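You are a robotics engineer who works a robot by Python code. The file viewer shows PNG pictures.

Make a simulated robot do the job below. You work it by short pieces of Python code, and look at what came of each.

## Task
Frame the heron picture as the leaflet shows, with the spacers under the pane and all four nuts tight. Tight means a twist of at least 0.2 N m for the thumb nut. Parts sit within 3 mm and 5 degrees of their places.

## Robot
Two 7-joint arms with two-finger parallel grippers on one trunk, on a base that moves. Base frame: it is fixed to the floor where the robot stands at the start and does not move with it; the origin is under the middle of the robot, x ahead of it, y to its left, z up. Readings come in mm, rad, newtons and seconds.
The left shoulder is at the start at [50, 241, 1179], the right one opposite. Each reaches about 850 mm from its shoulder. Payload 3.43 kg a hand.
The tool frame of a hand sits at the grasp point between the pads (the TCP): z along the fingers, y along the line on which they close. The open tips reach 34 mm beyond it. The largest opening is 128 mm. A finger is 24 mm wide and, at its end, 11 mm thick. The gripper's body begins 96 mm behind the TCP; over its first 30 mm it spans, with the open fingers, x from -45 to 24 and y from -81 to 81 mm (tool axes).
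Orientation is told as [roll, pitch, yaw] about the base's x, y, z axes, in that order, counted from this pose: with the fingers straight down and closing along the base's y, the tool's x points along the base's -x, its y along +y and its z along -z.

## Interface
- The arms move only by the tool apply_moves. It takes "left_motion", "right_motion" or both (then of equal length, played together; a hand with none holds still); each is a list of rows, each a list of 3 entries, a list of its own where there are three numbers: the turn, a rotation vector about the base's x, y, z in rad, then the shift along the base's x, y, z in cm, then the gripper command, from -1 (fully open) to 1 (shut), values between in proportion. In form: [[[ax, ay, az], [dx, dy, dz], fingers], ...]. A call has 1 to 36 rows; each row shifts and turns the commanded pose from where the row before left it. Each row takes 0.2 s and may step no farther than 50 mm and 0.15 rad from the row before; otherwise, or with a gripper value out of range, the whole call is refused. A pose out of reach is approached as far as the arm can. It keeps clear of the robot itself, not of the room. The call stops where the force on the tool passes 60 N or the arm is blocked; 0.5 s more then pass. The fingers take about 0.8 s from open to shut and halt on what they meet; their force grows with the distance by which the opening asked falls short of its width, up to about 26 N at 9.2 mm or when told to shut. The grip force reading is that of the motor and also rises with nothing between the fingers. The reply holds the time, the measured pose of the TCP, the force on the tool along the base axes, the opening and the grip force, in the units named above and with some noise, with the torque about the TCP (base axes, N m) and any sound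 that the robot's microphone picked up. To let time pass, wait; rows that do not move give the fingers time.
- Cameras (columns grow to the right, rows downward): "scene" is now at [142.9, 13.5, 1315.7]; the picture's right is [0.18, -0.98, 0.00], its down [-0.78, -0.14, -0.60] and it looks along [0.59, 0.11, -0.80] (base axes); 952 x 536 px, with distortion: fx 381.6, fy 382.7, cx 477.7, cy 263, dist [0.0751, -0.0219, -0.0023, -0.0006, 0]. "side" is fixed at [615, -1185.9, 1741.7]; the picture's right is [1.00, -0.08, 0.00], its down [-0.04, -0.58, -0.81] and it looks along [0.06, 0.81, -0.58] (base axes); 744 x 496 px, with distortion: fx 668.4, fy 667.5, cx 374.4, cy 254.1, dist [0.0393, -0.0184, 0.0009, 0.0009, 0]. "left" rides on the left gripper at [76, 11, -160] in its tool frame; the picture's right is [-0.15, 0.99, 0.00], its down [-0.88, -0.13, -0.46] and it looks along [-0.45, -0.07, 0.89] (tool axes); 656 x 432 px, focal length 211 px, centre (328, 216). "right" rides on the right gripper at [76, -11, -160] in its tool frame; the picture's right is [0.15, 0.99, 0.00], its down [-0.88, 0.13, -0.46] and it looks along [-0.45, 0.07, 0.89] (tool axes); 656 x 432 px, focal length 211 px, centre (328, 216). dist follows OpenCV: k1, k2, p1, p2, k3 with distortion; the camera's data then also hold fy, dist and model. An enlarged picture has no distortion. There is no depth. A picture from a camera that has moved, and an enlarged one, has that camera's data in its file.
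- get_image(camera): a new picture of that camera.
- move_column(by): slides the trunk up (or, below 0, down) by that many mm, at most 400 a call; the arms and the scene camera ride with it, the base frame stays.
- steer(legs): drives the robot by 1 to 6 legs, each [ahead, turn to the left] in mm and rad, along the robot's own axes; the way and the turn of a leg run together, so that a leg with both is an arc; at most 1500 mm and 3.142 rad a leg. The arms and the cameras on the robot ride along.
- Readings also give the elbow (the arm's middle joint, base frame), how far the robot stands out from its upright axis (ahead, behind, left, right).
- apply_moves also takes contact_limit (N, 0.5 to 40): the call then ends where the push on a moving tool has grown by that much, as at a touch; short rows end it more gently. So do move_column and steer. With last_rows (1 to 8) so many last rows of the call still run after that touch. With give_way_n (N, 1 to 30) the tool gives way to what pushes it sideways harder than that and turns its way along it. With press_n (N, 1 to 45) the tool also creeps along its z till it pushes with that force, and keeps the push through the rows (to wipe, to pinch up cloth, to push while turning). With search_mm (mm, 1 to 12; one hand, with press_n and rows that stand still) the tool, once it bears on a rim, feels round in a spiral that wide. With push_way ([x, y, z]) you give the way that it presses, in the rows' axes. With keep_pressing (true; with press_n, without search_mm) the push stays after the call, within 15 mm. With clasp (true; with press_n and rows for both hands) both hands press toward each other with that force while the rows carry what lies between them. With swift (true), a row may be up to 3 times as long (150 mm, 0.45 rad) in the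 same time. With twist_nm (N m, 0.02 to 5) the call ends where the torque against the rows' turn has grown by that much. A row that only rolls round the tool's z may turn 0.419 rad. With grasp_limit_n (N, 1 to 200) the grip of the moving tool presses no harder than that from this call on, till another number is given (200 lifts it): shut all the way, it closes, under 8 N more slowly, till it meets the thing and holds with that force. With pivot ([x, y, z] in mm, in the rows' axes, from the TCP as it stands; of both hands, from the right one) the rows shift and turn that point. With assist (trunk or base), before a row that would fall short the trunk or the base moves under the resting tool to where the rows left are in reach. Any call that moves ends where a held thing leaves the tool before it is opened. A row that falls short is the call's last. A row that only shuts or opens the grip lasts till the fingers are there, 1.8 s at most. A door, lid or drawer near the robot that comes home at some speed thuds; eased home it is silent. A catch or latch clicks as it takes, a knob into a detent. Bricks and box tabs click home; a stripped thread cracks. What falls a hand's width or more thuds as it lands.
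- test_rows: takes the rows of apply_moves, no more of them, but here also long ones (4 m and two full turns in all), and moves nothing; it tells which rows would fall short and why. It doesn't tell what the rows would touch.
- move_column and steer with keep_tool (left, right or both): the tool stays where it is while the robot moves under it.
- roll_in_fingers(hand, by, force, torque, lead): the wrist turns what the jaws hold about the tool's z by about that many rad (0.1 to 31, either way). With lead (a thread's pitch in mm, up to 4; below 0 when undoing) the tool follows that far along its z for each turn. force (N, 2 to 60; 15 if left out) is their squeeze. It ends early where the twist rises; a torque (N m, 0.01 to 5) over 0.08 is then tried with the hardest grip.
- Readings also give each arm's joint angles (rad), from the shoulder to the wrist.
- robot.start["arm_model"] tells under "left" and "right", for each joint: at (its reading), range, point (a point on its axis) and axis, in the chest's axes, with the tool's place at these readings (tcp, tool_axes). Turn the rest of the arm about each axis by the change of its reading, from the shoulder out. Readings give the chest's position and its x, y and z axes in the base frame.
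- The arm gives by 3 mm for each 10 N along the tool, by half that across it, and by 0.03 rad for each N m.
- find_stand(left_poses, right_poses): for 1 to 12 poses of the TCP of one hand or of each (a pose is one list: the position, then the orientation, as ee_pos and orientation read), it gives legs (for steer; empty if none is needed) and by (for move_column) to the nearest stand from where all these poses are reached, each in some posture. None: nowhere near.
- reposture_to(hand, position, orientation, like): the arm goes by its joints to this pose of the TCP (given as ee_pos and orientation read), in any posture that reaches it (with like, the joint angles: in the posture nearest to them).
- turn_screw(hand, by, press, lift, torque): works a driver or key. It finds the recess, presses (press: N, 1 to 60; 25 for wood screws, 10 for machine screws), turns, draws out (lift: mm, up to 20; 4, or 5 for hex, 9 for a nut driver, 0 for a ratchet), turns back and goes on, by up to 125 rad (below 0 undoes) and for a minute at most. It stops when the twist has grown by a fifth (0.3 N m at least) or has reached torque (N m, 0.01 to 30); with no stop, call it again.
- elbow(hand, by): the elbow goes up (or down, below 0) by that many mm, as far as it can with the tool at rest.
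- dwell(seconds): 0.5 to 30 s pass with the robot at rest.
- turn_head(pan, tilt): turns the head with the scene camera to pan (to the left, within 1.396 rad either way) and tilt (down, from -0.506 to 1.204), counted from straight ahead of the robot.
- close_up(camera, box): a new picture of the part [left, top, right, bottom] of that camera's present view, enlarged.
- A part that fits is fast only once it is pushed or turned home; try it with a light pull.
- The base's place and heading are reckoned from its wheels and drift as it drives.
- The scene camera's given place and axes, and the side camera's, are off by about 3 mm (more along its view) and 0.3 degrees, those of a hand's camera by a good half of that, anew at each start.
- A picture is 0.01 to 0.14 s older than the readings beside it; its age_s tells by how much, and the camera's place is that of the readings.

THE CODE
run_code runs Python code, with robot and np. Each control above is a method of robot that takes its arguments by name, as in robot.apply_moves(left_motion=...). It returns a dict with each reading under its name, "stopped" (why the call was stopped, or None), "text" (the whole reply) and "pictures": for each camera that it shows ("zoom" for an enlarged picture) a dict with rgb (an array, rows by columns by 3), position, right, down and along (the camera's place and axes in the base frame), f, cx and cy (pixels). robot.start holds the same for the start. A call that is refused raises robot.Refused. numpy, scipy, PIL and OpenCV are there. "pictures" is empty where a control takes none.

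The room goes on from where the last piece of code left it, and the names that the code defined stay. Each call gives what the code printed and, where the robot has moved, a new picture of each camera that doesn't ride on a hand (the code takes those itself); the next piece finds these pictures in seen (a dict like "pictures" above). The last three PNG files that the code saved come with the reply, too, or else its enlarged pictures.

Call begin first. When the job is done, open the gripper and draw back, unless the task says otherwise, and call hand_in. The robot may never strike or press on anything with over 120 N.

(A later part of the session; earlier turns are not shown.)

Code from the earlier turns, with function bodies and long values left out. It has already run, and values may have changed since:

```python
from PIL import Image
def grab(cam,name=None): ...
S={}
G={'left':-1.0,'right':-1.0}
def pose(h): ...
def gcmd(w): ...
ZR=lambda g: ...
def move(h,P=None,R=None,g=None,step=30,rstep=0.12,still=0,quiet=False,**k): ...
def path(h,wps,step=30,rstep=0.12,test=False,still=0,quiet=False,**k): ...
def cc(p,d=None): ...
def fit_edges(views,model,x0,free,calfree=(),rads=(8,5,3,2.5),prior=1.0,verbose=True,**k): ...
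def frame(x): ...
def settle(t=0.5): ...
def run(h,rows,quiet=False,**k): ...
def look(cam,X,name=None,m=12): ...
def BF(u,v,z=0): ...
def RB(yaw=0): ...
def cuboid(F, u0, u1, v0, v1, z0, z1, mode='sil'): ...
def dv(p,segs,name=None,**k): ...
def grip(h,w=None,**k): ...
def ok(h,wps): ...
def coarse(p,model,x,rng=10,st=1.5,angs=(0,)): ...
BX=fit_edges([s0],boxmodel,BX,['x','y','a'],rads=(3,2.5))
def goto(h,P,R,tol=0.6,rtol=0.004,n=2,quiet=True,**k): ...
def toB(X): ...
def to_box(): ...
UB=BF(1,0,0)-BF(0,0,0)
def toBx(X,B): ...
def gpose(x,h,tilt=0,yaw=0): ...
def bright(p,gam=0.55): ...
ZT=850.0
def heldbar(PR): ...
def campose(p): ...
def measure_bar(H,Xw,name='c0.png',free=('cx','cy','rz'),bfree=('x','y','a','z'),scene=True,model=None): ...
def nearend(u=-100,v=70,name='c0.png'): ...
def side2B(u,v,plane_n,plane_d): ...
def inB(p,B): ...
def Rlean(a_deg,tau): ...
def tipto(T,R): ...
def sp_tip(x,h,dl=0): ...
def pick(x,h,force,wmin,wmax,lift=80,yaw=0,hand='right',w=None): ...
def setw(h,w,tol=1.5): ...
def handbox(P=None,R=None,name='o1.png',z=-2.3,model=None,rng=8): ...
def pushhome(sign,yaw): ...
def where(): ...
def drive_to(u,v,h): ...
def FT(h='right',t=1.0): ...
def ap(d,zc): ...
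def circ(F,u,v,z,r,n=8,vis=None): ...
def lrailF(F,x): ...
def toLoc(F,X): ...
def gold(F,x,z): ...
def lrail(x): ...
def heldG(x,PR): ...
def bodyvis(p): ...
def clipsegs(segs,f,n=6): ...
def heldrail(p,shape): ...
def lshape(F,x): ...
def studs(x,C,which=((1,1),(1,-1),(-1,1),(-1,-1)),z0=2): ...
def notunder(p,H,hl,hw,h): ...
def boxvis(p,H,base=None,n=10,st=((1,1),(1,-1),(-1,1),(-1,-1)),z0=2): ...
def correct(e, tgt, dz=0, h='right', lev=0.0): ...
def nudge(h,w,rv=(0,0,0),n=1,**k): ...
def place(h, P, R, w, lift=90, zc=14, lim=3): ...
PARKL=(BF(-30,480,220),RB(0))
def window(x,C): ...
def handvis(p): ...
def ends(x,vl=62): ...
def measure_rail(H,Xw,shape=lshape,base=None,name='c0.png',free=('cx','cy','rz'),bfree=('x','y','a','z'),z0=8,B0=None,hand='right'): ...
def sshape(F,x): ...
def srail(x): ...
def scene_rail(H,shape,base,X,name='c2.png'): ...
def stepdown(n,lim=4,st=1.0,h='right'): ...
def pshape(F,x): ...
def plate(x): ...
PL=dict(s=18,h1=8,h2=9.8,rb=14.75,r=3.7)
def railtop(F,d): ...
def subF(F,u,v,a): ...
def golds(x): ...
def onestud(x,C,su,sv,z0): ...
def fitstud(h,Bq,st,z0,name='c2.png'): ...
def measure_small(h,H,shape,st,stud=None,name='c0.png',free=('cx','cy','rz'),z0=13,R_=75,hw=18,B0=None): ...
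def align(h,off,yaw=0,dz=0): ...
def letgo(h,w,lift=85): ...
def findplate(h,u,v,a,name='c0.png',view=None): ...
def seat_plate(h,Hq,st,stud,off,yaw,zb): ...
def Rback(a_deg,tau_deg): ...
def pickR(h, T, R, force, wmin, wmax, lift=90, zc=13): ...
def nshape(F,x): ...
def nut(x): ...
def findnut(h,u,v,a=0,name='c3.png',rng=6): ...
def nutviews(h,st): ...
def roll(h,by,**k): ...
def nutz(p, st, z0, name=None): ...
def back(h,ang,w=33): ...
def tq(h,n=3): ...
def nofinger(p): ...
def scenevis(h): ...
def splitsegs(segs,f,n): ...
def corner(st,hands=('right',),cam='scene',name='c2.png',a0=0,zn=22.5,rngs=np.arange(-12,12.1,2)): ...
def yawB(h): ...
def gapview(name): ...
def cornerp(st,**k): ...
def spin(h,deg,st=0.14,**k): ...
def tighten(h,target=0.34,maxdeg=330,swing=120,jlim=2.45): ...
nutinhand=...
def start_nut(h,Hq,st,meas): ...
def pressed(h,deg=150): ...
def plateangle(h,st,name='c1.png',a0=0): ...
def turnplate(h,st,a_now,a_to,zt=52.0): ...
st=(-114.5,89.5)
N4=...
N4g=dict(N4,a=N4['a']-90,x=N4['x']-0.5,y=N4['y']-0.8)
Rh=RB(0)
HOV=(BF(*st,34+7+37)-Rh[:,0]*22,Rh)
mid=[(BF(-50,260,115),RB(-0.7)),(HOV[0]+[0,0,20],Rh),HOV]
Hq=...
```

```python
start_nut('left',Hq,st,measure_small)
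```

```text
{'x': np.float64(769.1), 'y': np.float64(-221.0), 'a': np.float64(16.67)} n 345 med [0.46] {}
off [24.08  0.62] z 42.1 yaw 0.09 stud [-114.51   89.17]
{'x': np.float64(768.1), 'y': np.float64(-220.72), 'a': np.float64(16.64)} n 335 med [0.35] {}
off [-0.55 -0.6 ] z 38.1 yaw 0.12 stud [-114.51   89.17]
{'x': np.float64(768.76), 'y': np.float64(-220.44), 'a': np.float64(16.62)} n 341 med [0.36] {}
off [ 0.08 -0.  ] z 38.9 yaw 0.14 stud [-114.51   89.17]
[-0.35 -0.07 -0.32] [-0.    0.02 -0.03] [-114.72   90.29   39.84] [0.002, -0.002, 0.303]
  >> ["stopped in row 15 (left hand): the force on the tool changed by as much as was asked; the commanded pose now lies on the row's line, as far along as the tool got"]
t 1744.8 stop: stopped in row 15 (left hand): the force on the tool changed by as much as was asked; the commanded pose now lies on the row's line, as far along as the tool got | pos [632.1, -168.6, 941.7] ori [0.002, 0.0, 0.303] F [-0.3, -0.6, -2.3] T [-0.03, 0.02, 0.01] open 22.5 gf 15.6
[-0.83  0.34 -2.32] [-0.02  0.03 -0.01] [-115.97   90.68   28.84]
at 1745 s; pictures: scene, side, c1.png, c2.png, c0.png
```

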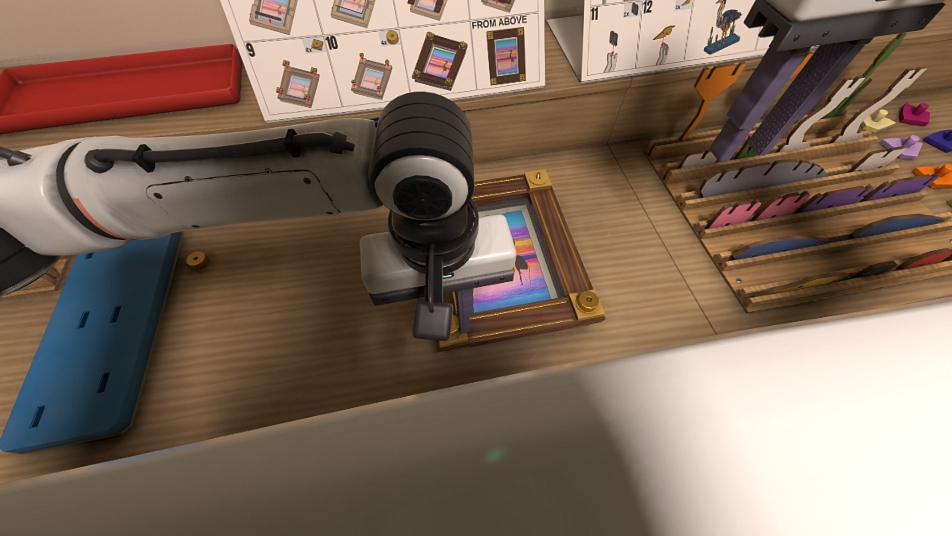

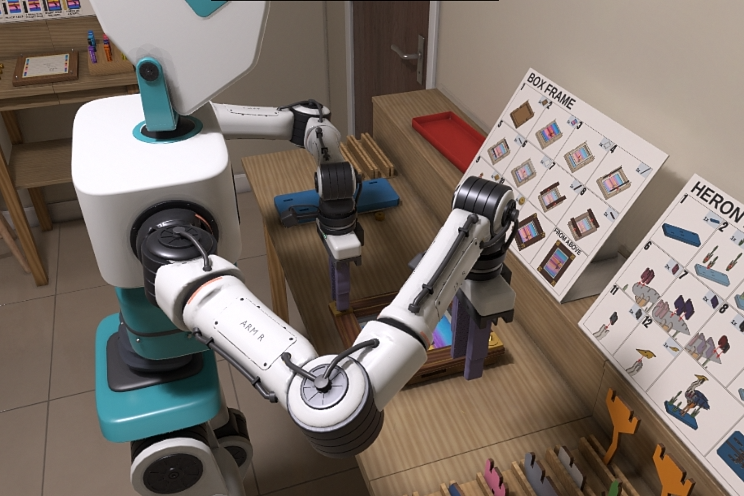

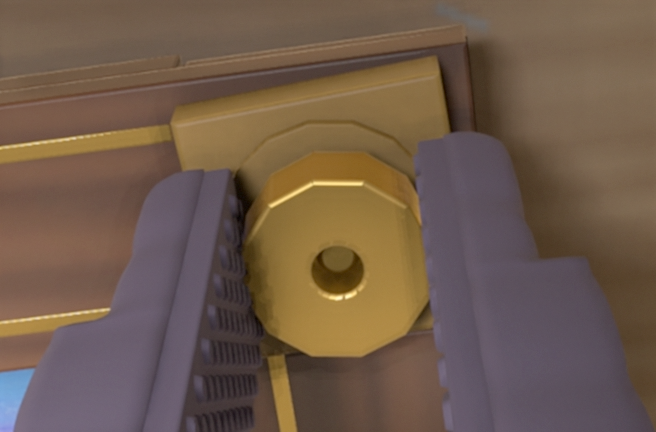

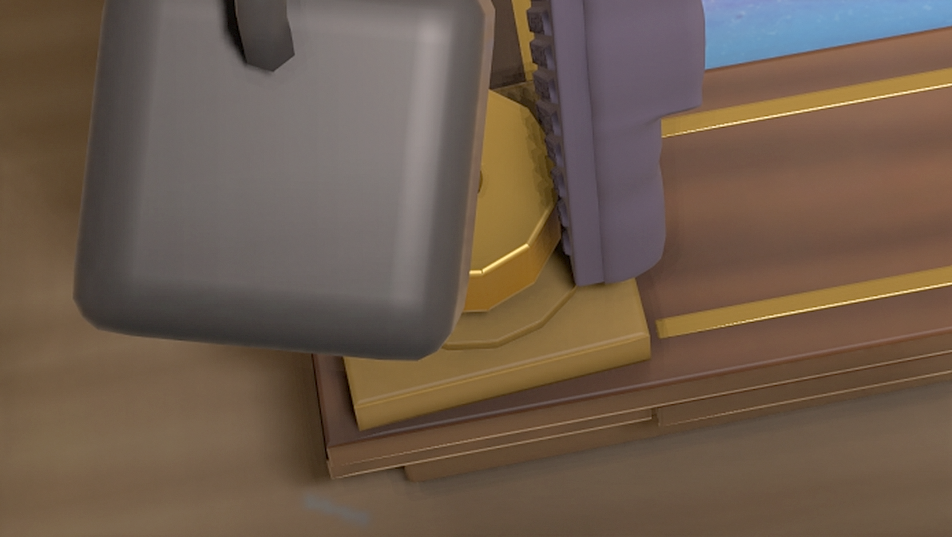

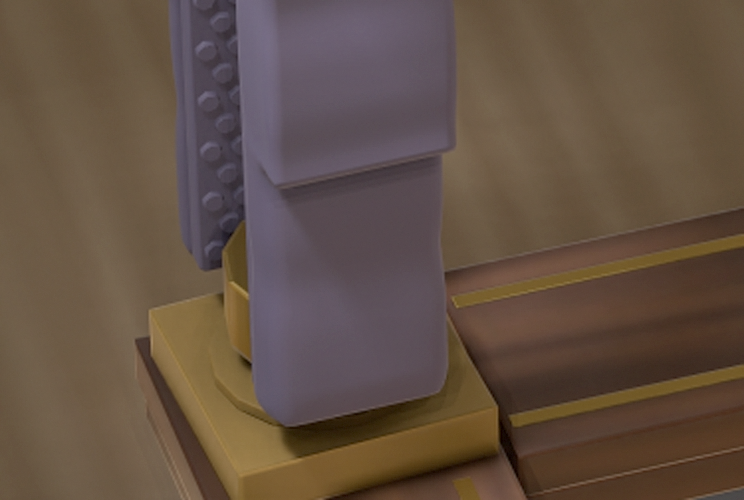

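```python
if pressed('left',150) and back('left',np.radians(150)):
    nudge('left',[0,0,1.2],quiet=True)
    r=roll('left',15.708,force=15,lead=1.0,torque=0.08); settle(); print(toB(S['left_elbow']),yawB('left'))
nutviews('left',st);
```

```text
pressed: twist 0.01 [1.77 2.29 4.27] [ 0.04 -0.03  0.02] [-114.28   91.72   64.1 ] 22.5 -0.869
['fingers rolled: 15.708', 'strokes: 6']
t 1807.2 stop: None | pos [633.5, -168.8, 937.8] ori [-0.002, 0.013, -2.849] F [0.1, -0.4, 0.1] T [-0.01, 0.0, 0.02] open 37.7 gf 0.2
[-114.69   90.07   59.4 ] [1.311, 0.188, -1.484, 1.946, 1.333, -1.7, -1.414]
[-87.26 387.44 261.8 ] -180.5076414343647
at 1808 s; pictures: scene, side, c1.png, c2.png, c0.png
```

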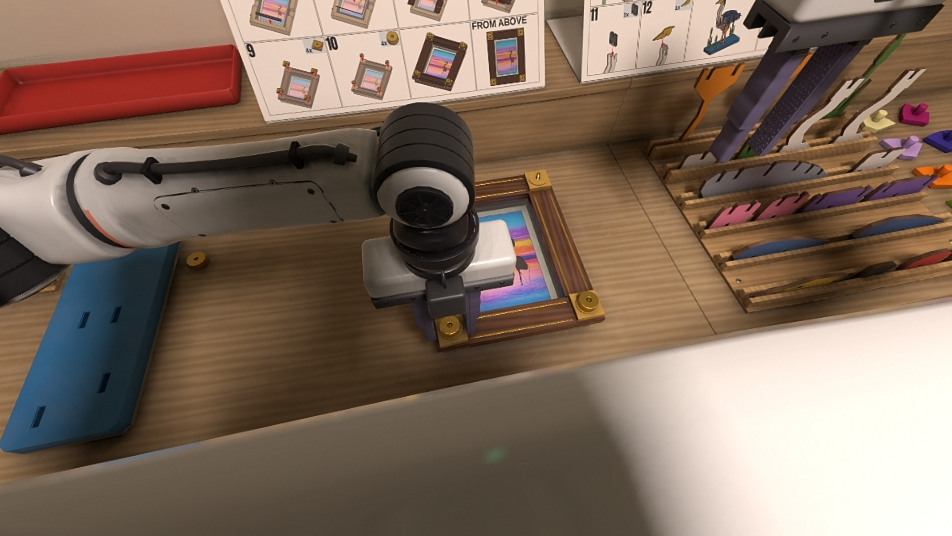

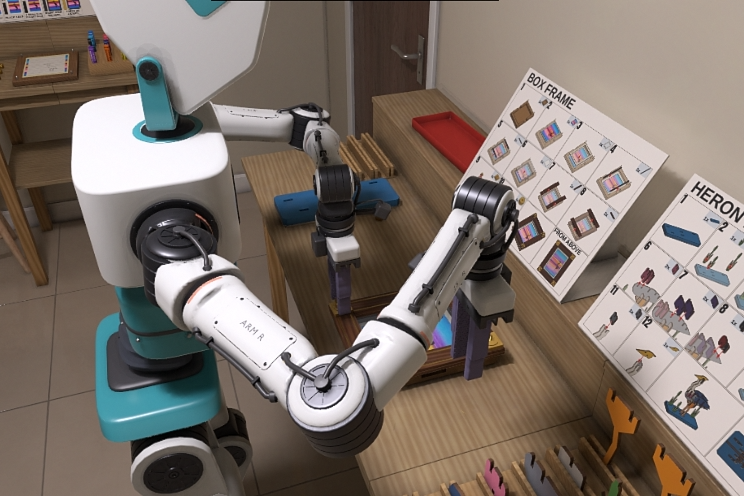

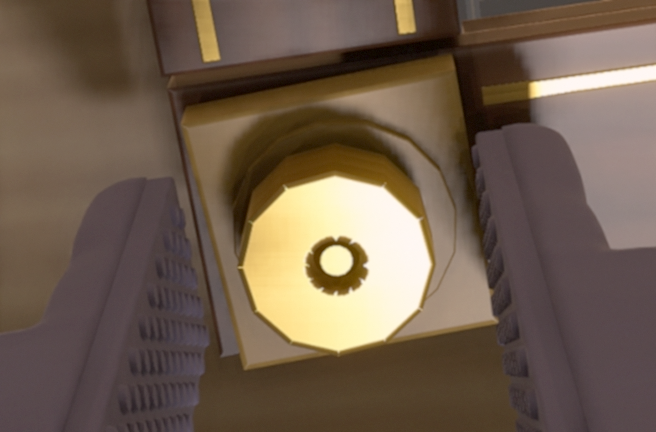

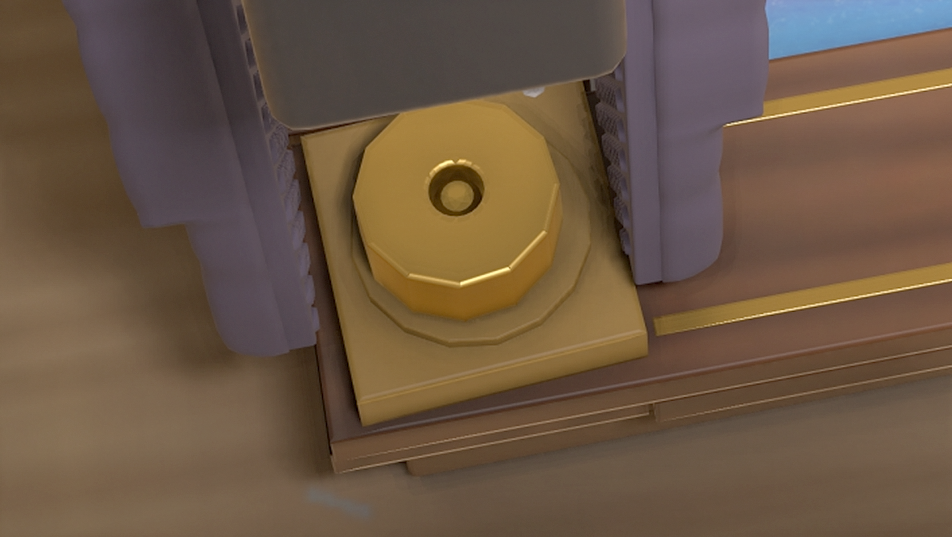

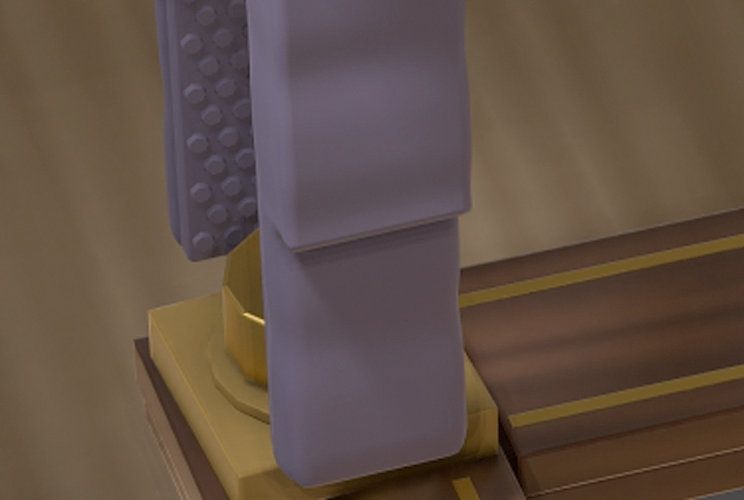

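```python
def tighten(h,target=0.33,maxdeg=900,swing=180,jlim=1.7):
    tot=0; log=[]; sg=1 if h=='right' else -1; last=0; hi=0; since=None
    while tot<maxdeg:
        if sg*S[h+'_joint angles'][6]>jlim:
            if not back(h,np.radians(swing)): print('back failed'); break
            grip(h,grasp_limit_n=200,quiet=True); log.append('regrip')
        d=24 if (last<0.22 and since is None) else 8
        r=spin(h,-d); tot+=d
        if r['stopped']: break
        last=r[h+'_wrist_torque'][2]; log.append((tot,last))
        if last>=0.25 and since is None: since=tot
        hi=hi+1 if last>=target else 0
        if hi>=2 or last>target+0.07 or (since is not None and tot-since>=80): break
    o=S[h+'_opening']; run(h,[ZR(gcmd(34))],quiet=True); setw(h,34); settle()
    print(log); print(toB(pose(h)[0]),o,S[h+'_joint angles'],toB(S[h+'_elbow'])); return log
nudge('left',[0,0,1.0],quiet=True)
if back('left',np.radians(188)):
    grip('left',grasp_limit_n=200,quiet=True); print(S['left_opening'],*tq('left',1),toB(pose('left')[0]))
    log=tighten('left',jlim=1.3); print(yawB('left'))
nutviews('left',st);
```

```text
22.9 [-0.1   0.45  0.26] [-0.07 -0.01 -0.02] [-115.76   91.35   60.8 ]
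[(24, 0.0), (48, 0.04), (72, 0.05), (96, 0.02), (120, 0.0), (144, -0.01), (168, 0.06), (192, 0.0), 'regrip', (216, 0.04), (240, 0.05), (264, 0.04), (288, 0.05), (312, 0.07), (336, 0.11), (360, 0.12), (384, 0.15), 'regrip', (408, 0.23), (416, 0.28), (424, 0.26), (432, 0.31), (440, 0.31), (448, 0.34), (456, 0.2), (464, 0.37), (472, 0.41)]
[-115.14   90.63   61.6 ] 22.7 [1.398, 0.188, -1.557, 1.934, 1.408, -1.621, -0.073] [-86.22 387.43 288.3 ]
-104.13236734342595
at 1854 s; pictures: scene, side, c1.png, c2.png, c0.png
```

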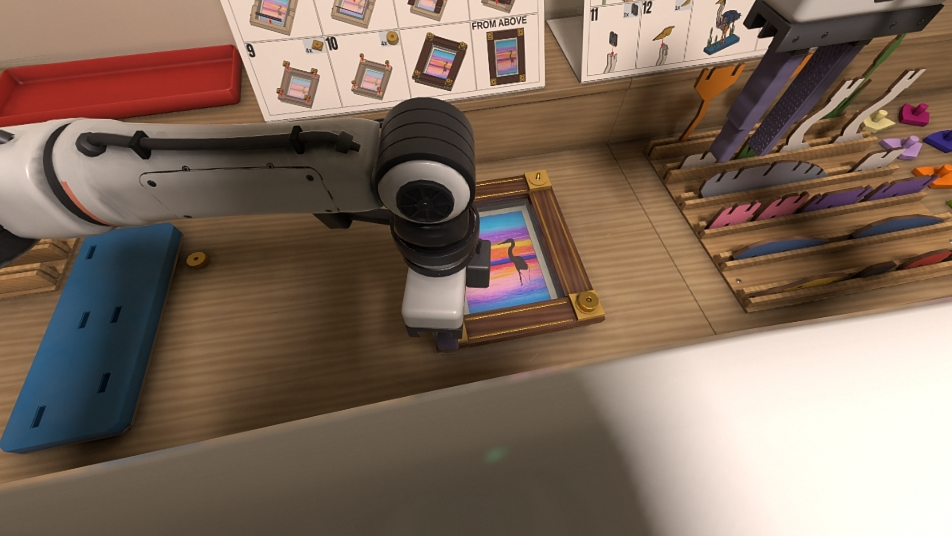

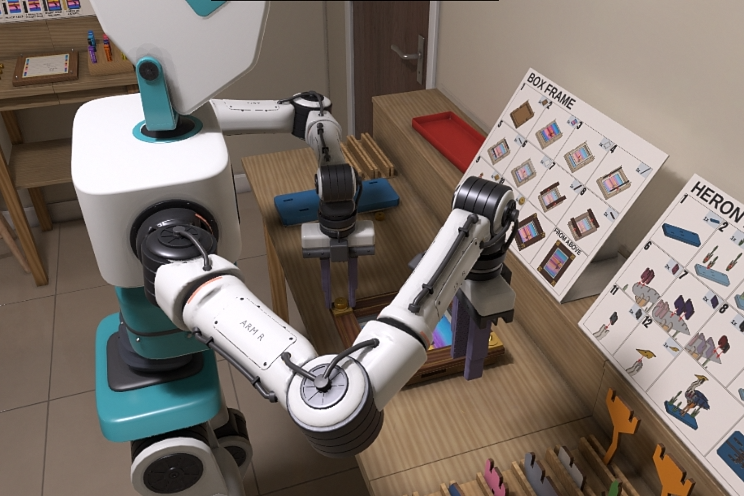

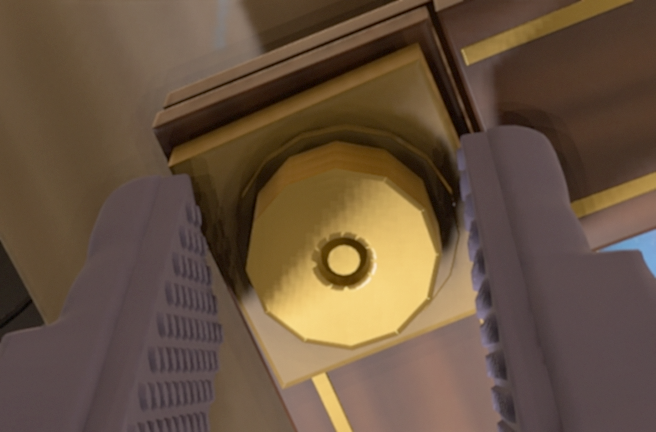

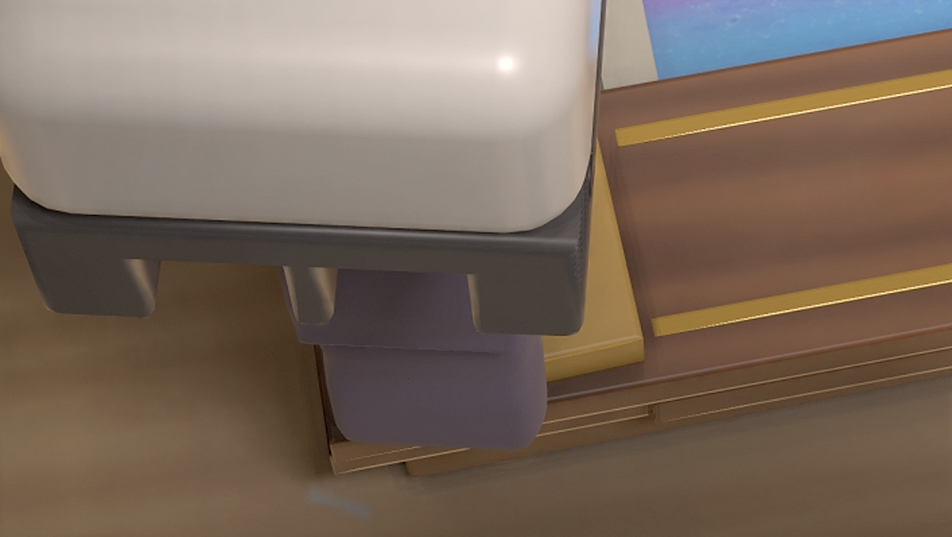

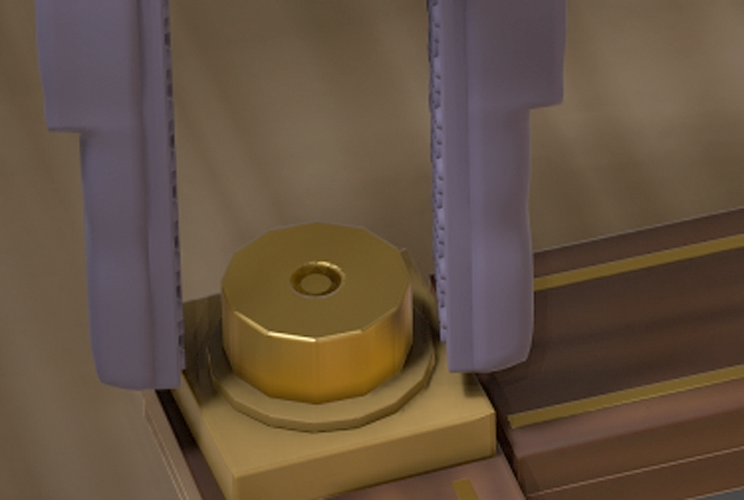

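```python
nudge('left',[0,0,22],n=5,quiet=True); setw('left',70)
if ok('left',[(BF(-90,89.5,92),RB(0))]): goto('left',BF(-90,89.5,92),RB(0),n=0,step=15)
print(plateangle('left',st,a0=2))
Rn_=RB(np.radians(-90))
wps=[(BF(-20,260,130),RB(-0.7)),(BF(86,430,110),Rn_),(BF(86,430,72),Rn_)]
if ok('left',wps):
    path('left',wps[:2],step=25,quiet=True); setw('left',38); path('left',wps[2:],step=15,quiet=True); settle()
    N3=findnut('left',88,439,0,name='c0.png',rng=7)
    hf=grab('left'); Image.fromarray(bright(hf,0.7)['rgb']).save('c2.png')
```

```text
(2.0, array([ 0.45, -1.62]))
{'x': np.float64(726.54), 'y': np.float64(227.33), 'a': np.float64(-0.31)} n 201 med [0.32] {}
[ 91.77 440.72 -28.4 ] -17.577232820834602
at 1866 s; pictures: scene, side, c1.png, c0.png, c2.png
```

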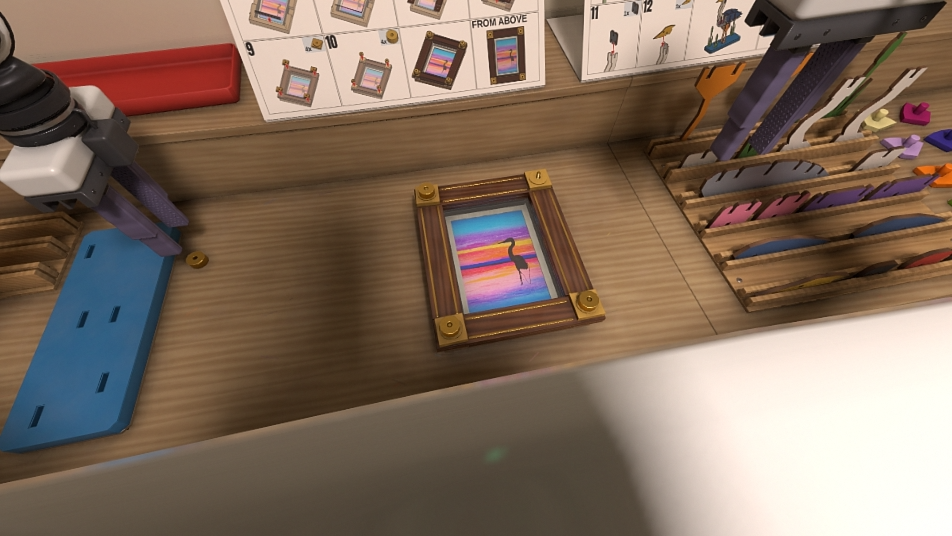

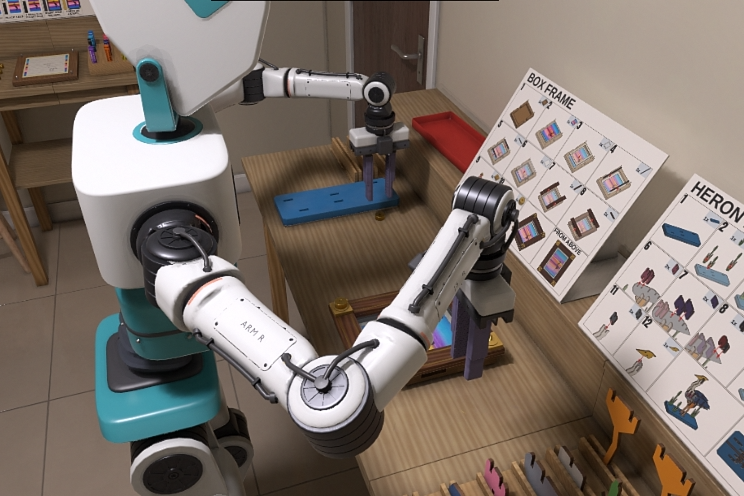

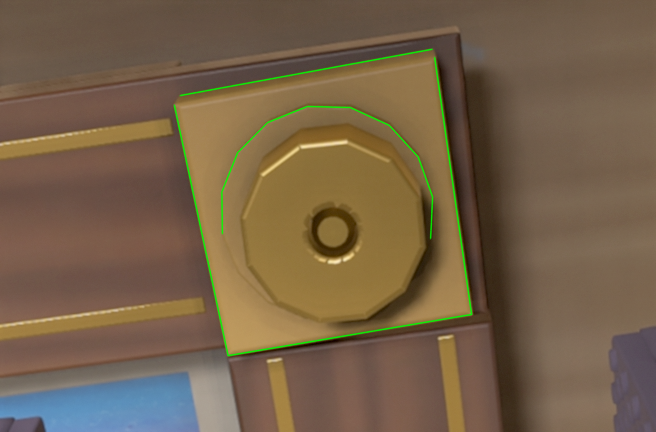

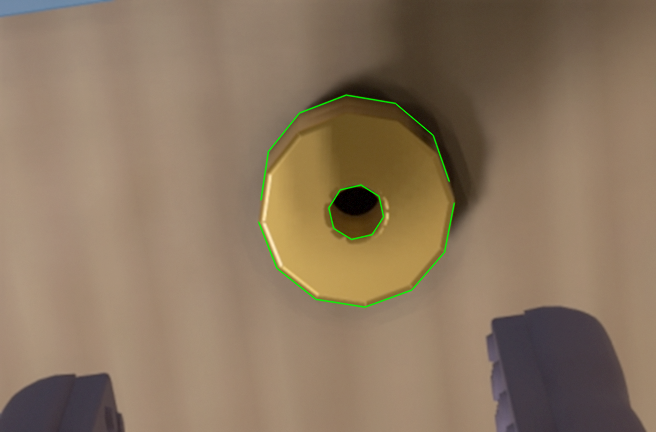

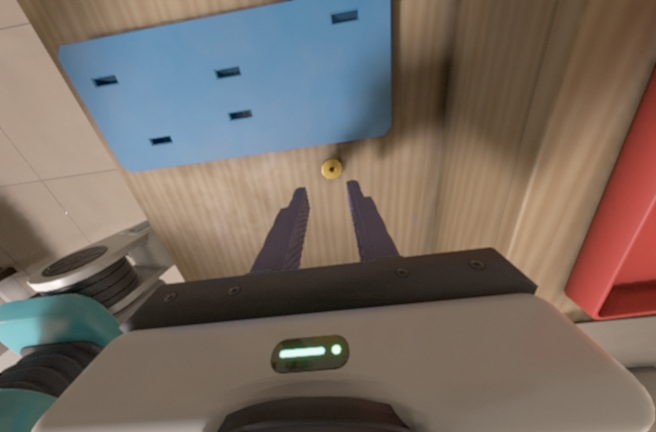

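```python
N3g=dict(N3,a=BX['a']-85)
STG=(BF(-20,185,ZT-BX['z']+34+2.5),RB(np.radians(-25))); mid=[(BF(20,300,100),RB(np.radians(-50))),(STG[0]+[0,0,85],STG[1])]
if ok('left',[gpose(N3g,35),gpose(N3g,2.5),gpose(N3g,90)]+mid+[STG]):
    goto('left',*gpose(N3g,35),n=0,step=15)
    good=pick(N3g,2.5,15,21.5,25.5,lift=90,hand='left'); print(good)
    if good:
        path('left',mid,step=18,rstep=0.1,quiet=True)
        if S['left_opening']>21 and place('left',*STG,38,lift=110) and ok('left',[PARKL]): move('left',*PARKL,step=30,quiet=True)
settle(); print(toB(S['right_elbow']),S['right_joint angles'])
```

```text
tip h 2.8999999999999773
grip 24.1 15.7 [0.3, -0.31, 0.15]
lifted 24.1 [-0.26, 0.16, -0.81]
True
  >> ["stopped in row 14 (left hand): the force on the tool changed by as much as was asked; the commanded pose now lies on the row's line, as far along as the tool got"]
t 1887.6 stop: stopped in row 14 (left hand): the force on the tool changed by as much as was asked; the commanded pose now lies on the row's line, as far along as the tool got | pos [695.1, -49.0, 885.4] ori [-0.003, -0.003, -0.134] F [0.1, 0.0, -0.4] T [0.01, 0.0, 0.03] open 24.1 gf 15.0
tip h 1.3999999999999773 [-0.39, 0.26, 0.31]
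[-264.6  -416.67  331.3 ] [1.442, 1.208, -1.093, 1.869, 1.632, -1.927, 0.656]
at 1896 s; pictures: scene, side
```

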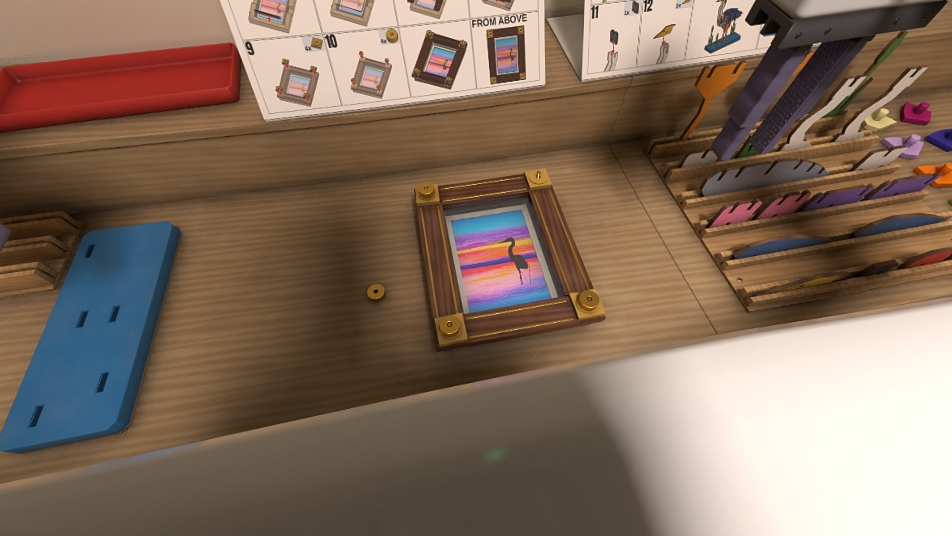

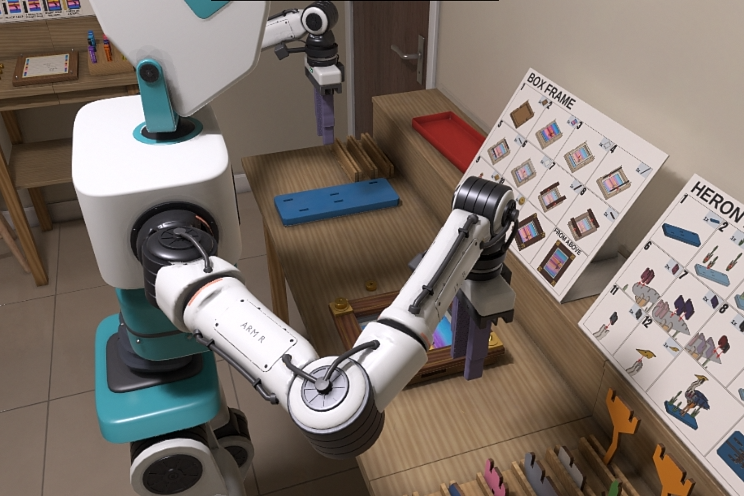

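```python
st=(114.5,-89.5); Rh=RB(0)
wps=[(BF(-20,0,150),RB(0)),(BF(-12,185,110),RB(0)),(BF(-12,185,64),RB(0))]
HOV=(BF(*st,34+7+37)-Rh[:,0]*22,Rh); mid=[(BF(40,20,115),RB(0)),(HOV[0]+[0,0,20],Rh),HOV]
if ok('right',wps):
    path('right',wps[:2],step=25,quiet=True); setw('right',40); path('right',wps[2:],step=15,quiet=True); settle()
    N3=findnut('right',-20,186,0,name='c3.png')
    if np.linalg.norm(toB(frame(N3)(0,0,0))[:2]-[-20,186])<6 and ok('right',[gpose(N3,30),gpose(N3,2.5),gpose(N3,100)]+mid+[(BF(*st,62),RB(np.radians(y))) for y in(0,-50,-100,-50,0,45,90)]):
        goto('right',*gpose(N3,30),n=0,step=15)
        good=pick(N3,2.0,20,21.5,25.5,lift=100); print(good)
        if good:
            path('right',mid,step=18,rstep=0.1,quiet=True); r=settle(); print(r['right_opening'],r['right_mean force'],toB(pose('right')[0]),r['right_joint angles'])
            Hq,stud,off,yaw,zb=measure_small('right',nutinhand('right'),nshape,st,free=('cx','cy','rz','cz'),z0=23,hw=12)
```

```text
{'x': np.float64(695.13), 'y': np.float64(-48.09), 'a': np.float64(-0.16)} n 234 med [0.21] {}
[-20.   187.04 -28.4 ] -17.429338984770894
tip h 1.2000000000000455
grip 22.7 18.1 [-0.02, -0.08, 0.07]
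lifted 22.7 [-0.06, -0.02, -0.18]
True
22.7 [0.33, 0.44, -0.49] [137.31 -89.34  77.7 ] [1.417, 0.485, -1.401, 1.173, 1.408, -1.606, 0.67]
{'cx': np.float64(-1.43), 'cy': np.float64(0.96), 'rz': np.float64(-21.42), 'cz': np.float64(36.32)} n 257 med [0.2] {}
{'x': np.float64(768.98), 'y': np.float64(-221.26), 'a': np.float64(17.08)} n 491 med [0.36] {}
off [26.2  1.3] z 41.4 yaw 21.55 stud [114.21 -89.07]
at 1919 s; pictures: scene, side, c1.png, c2.png, c0.png
```

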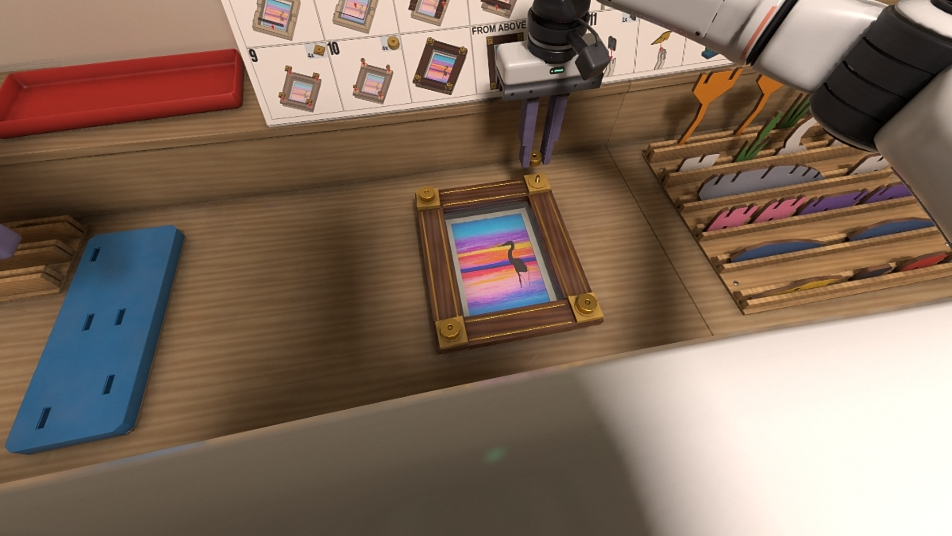

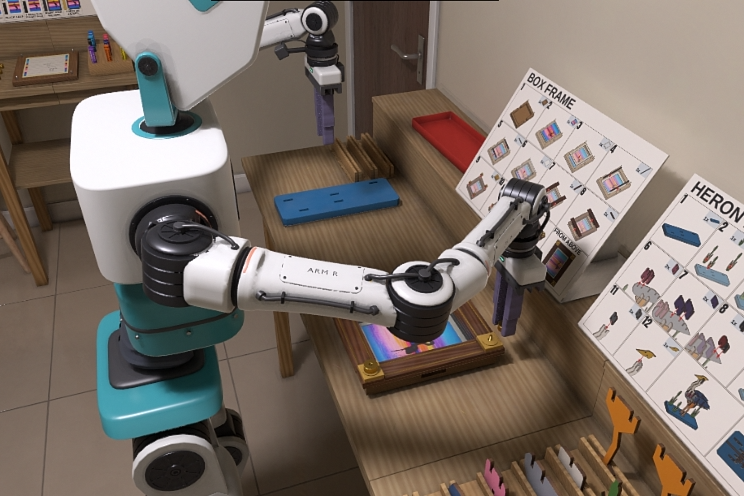

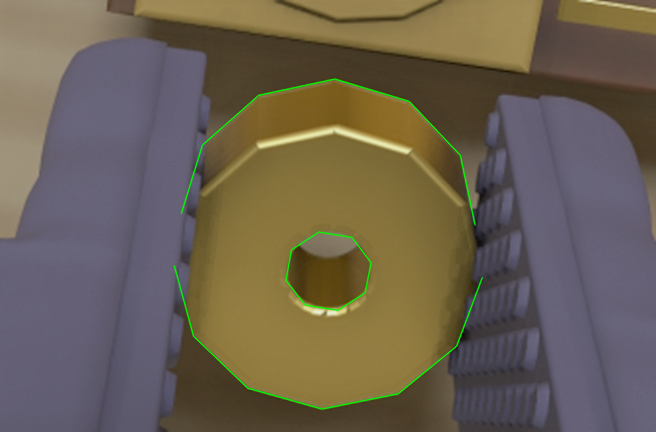

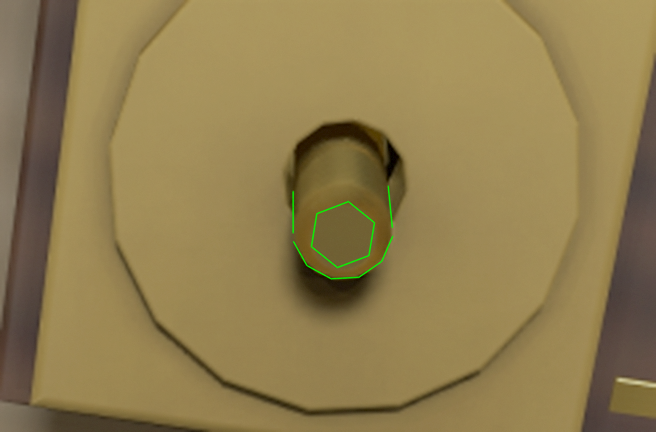

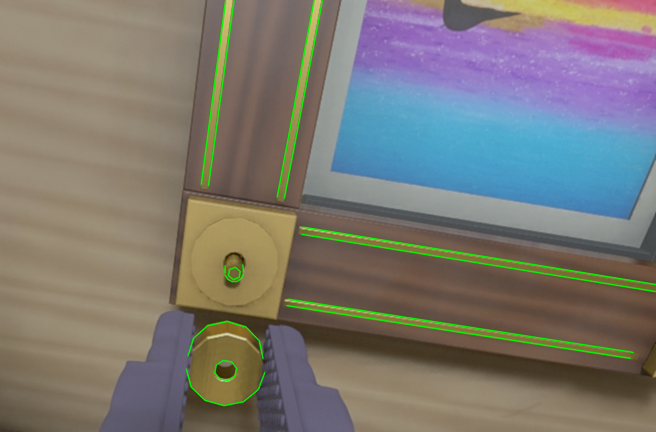

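```python
start_nut('right',Hq,st,measure_small)
```

```text
{'x': np.float64(768.98), 'y': np.float64(-221.26), 'a': np.float64(17.08)} n 491 med [0.36] {}
off [26.2   1.31] z 41.4 yaw 21.55 stud [114.21 -89.08]
{'x': np.float64(769.24), 'y': np.float64(-222.41), 'a': np.float64(17.1)} n 506 med [0.39] {}
off [-0.56 -0.91] z 38.0 yaw 21.55 stud [114.21 -89.08]
{'x': np.float64(769.15), 'y': np.float64(-220.86), 'a': np.float64(17.01)} n 509 med [0.53] {}
off [-0.65  0.2 ] z 38.7 yaw 21.58 stud [114.21 -89.08]
{'x': np.float64(769.92), 'y': np.float64(-221.66), 'a': np.float64(17.04)} n 505 med [0.43] {}
off [ 0.53 -0.  ] z 38.1 yaw 21.58 stud [114.21 -89.08]
[ 0.11 -0.14 -0.39] [ 0.04 -0.02  0.01] [112.99 -91.1   37.48] [-0.001, -0.001, 0.301]
  >> ["stopped in row 21 (right hand): the force on the tool changed by as much as was asked; the commanded pose now lies on the row's line, as far along as the tool got"]
t 1928.9 stop: stopped in row 21 (right hand): the force on the tool changed by as much as was asked; the commanded pose now lies on the row's line, as far along as the tool got | pos [903.9, -274.6, 941.6] ori [-0.001, -0.001, 0.301] F [1.0, -1.1, -1.4] T [0.05, 0.04, -0.01] open 22.7 gf 18.3
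[ 0.07 -0.37 -0.66] [ 0.05  0.04 -0.02] [112.08 -91.34  26.88]
at 1929 s; pictures: scene, side, c1.png, c2.png, c0.png
```

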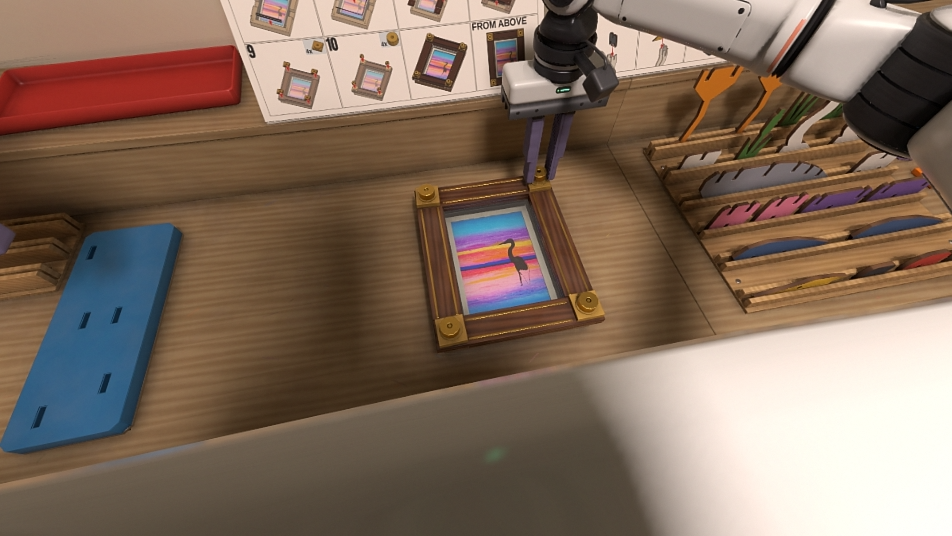

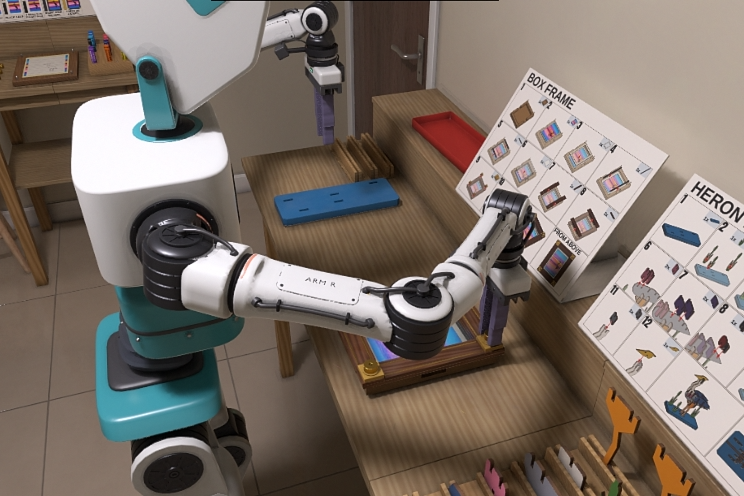

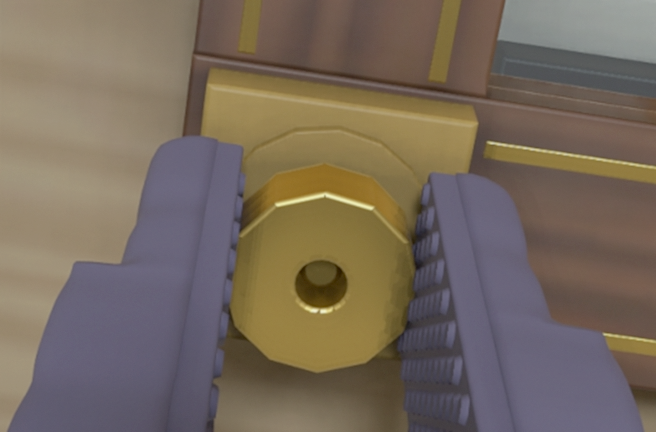

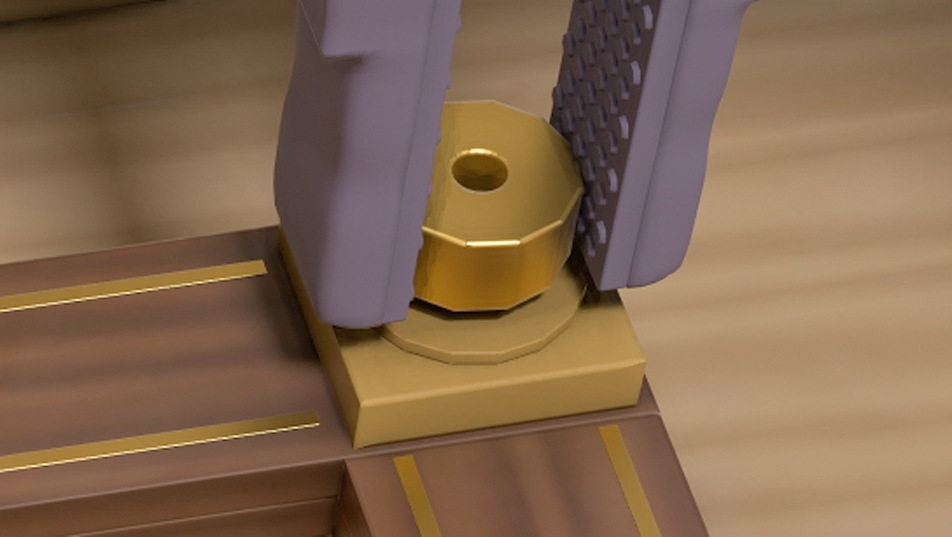

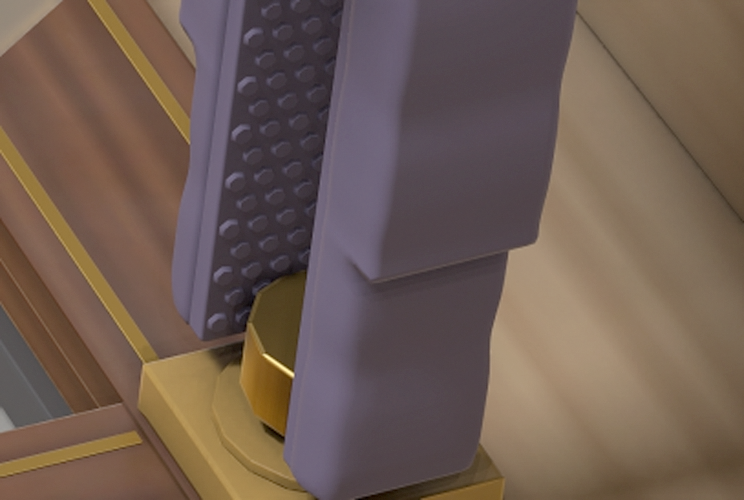

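```python
print(toB(pose('right')[0]), S['right_joint angles'], S['right_opening'], st)
print(FT('right',t=0.5))
okp=pressed('right',100)
print(okp)
nutviews('right',st);
```

```text
[112.08 -91.34  63.2 ] [1.408, 0.564, -1.44, 1.33, 1.429, -1.581, 0.754] 22.7 (114.5, -89.5)
(array([ 0.05, -0.36, -1.35]), array([ 0.07,  0.02, -0.01]))
pressed: twist 0.05 [4.39 1.61 2.08] [ 0.   -0.09  0.05] [114.95 -88.15  63.8 ] 22.6 2.482
True
at 1933 s; pictures: scene, side, c1.png, c2.png, c0.png
```

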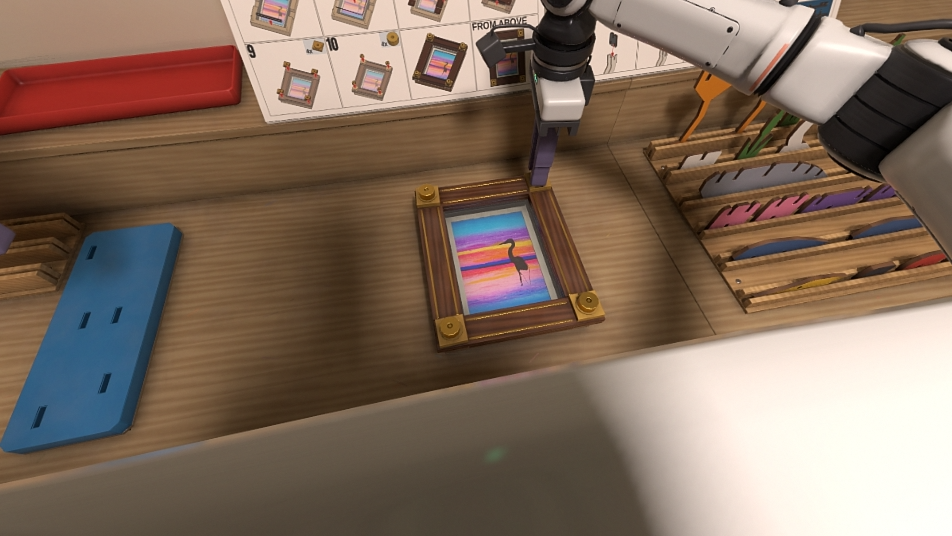

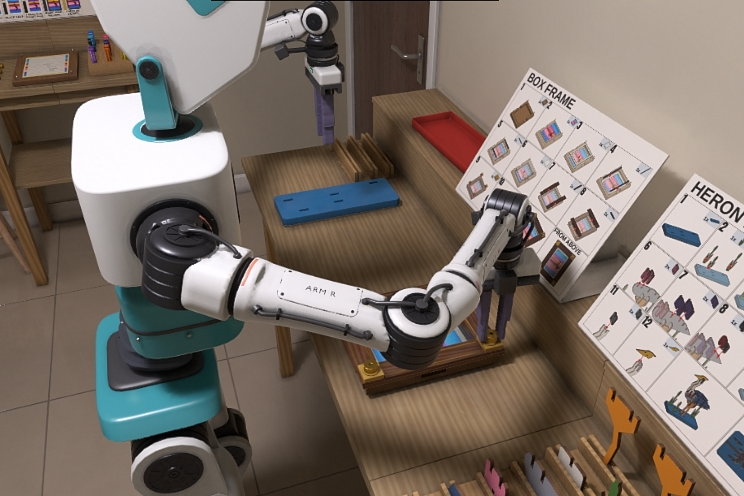

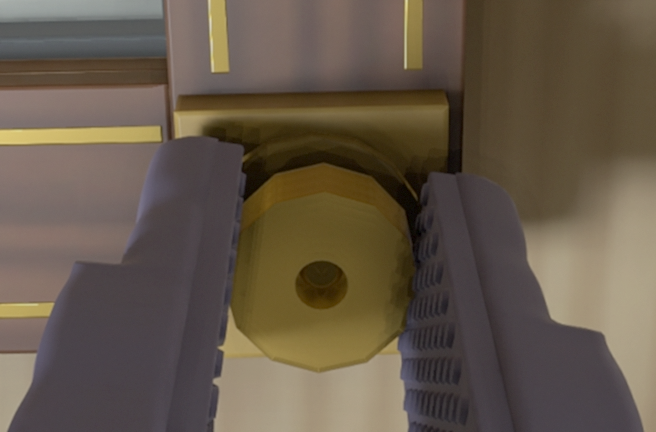

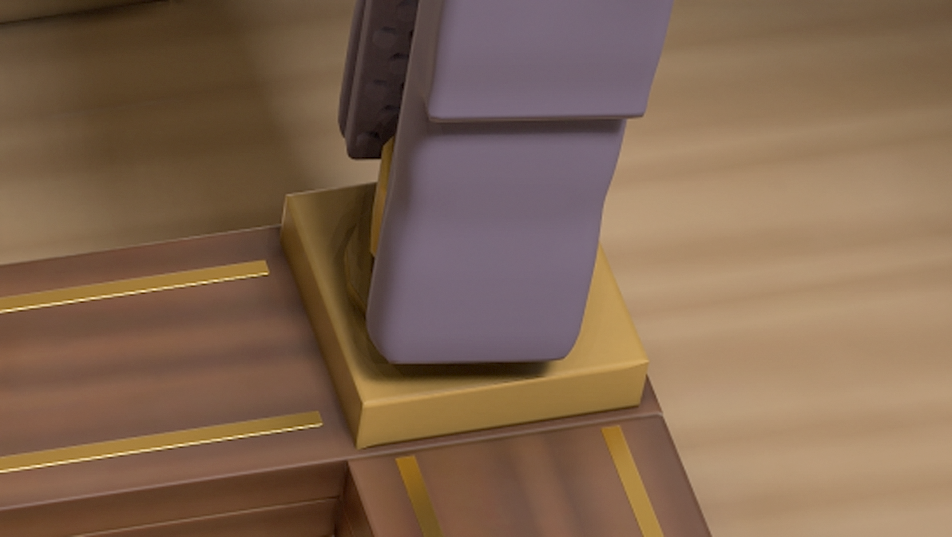

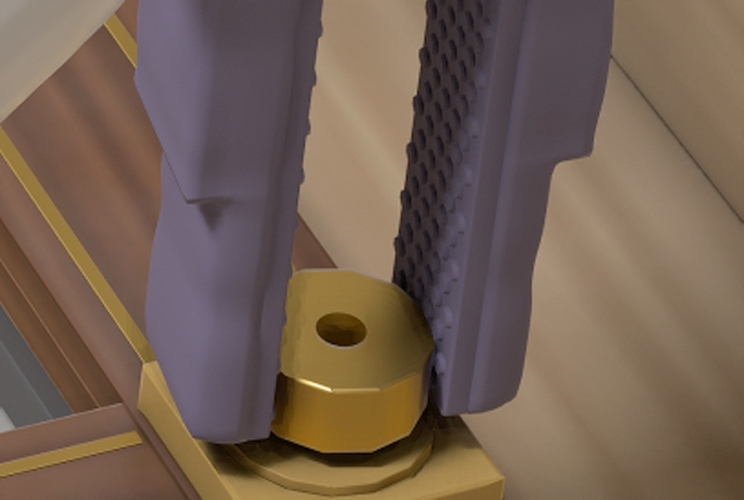

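```python
print(back('right',np.radians(180)))
print(toB(pose('right')[0]), S['right_joint angles'], S['right_opening'], toB(S['right_elbow']))
print(FT('right',t=0.5))
nutviews('right',st);
```

```text
True
[112.29 -90.99  61.1 ] [1.408, 0.56, -1.436, 1.325, 1.428, -1.585, -0.646] 32.3 [-119.02 -280.87  292.2 ]
(array([ 0.19, -0.04,  0.  ]), array([0.02, 0.02, 0.03]))
at 1940 s; pictures: scene, side, c1.png, c2.png, c0.png
```

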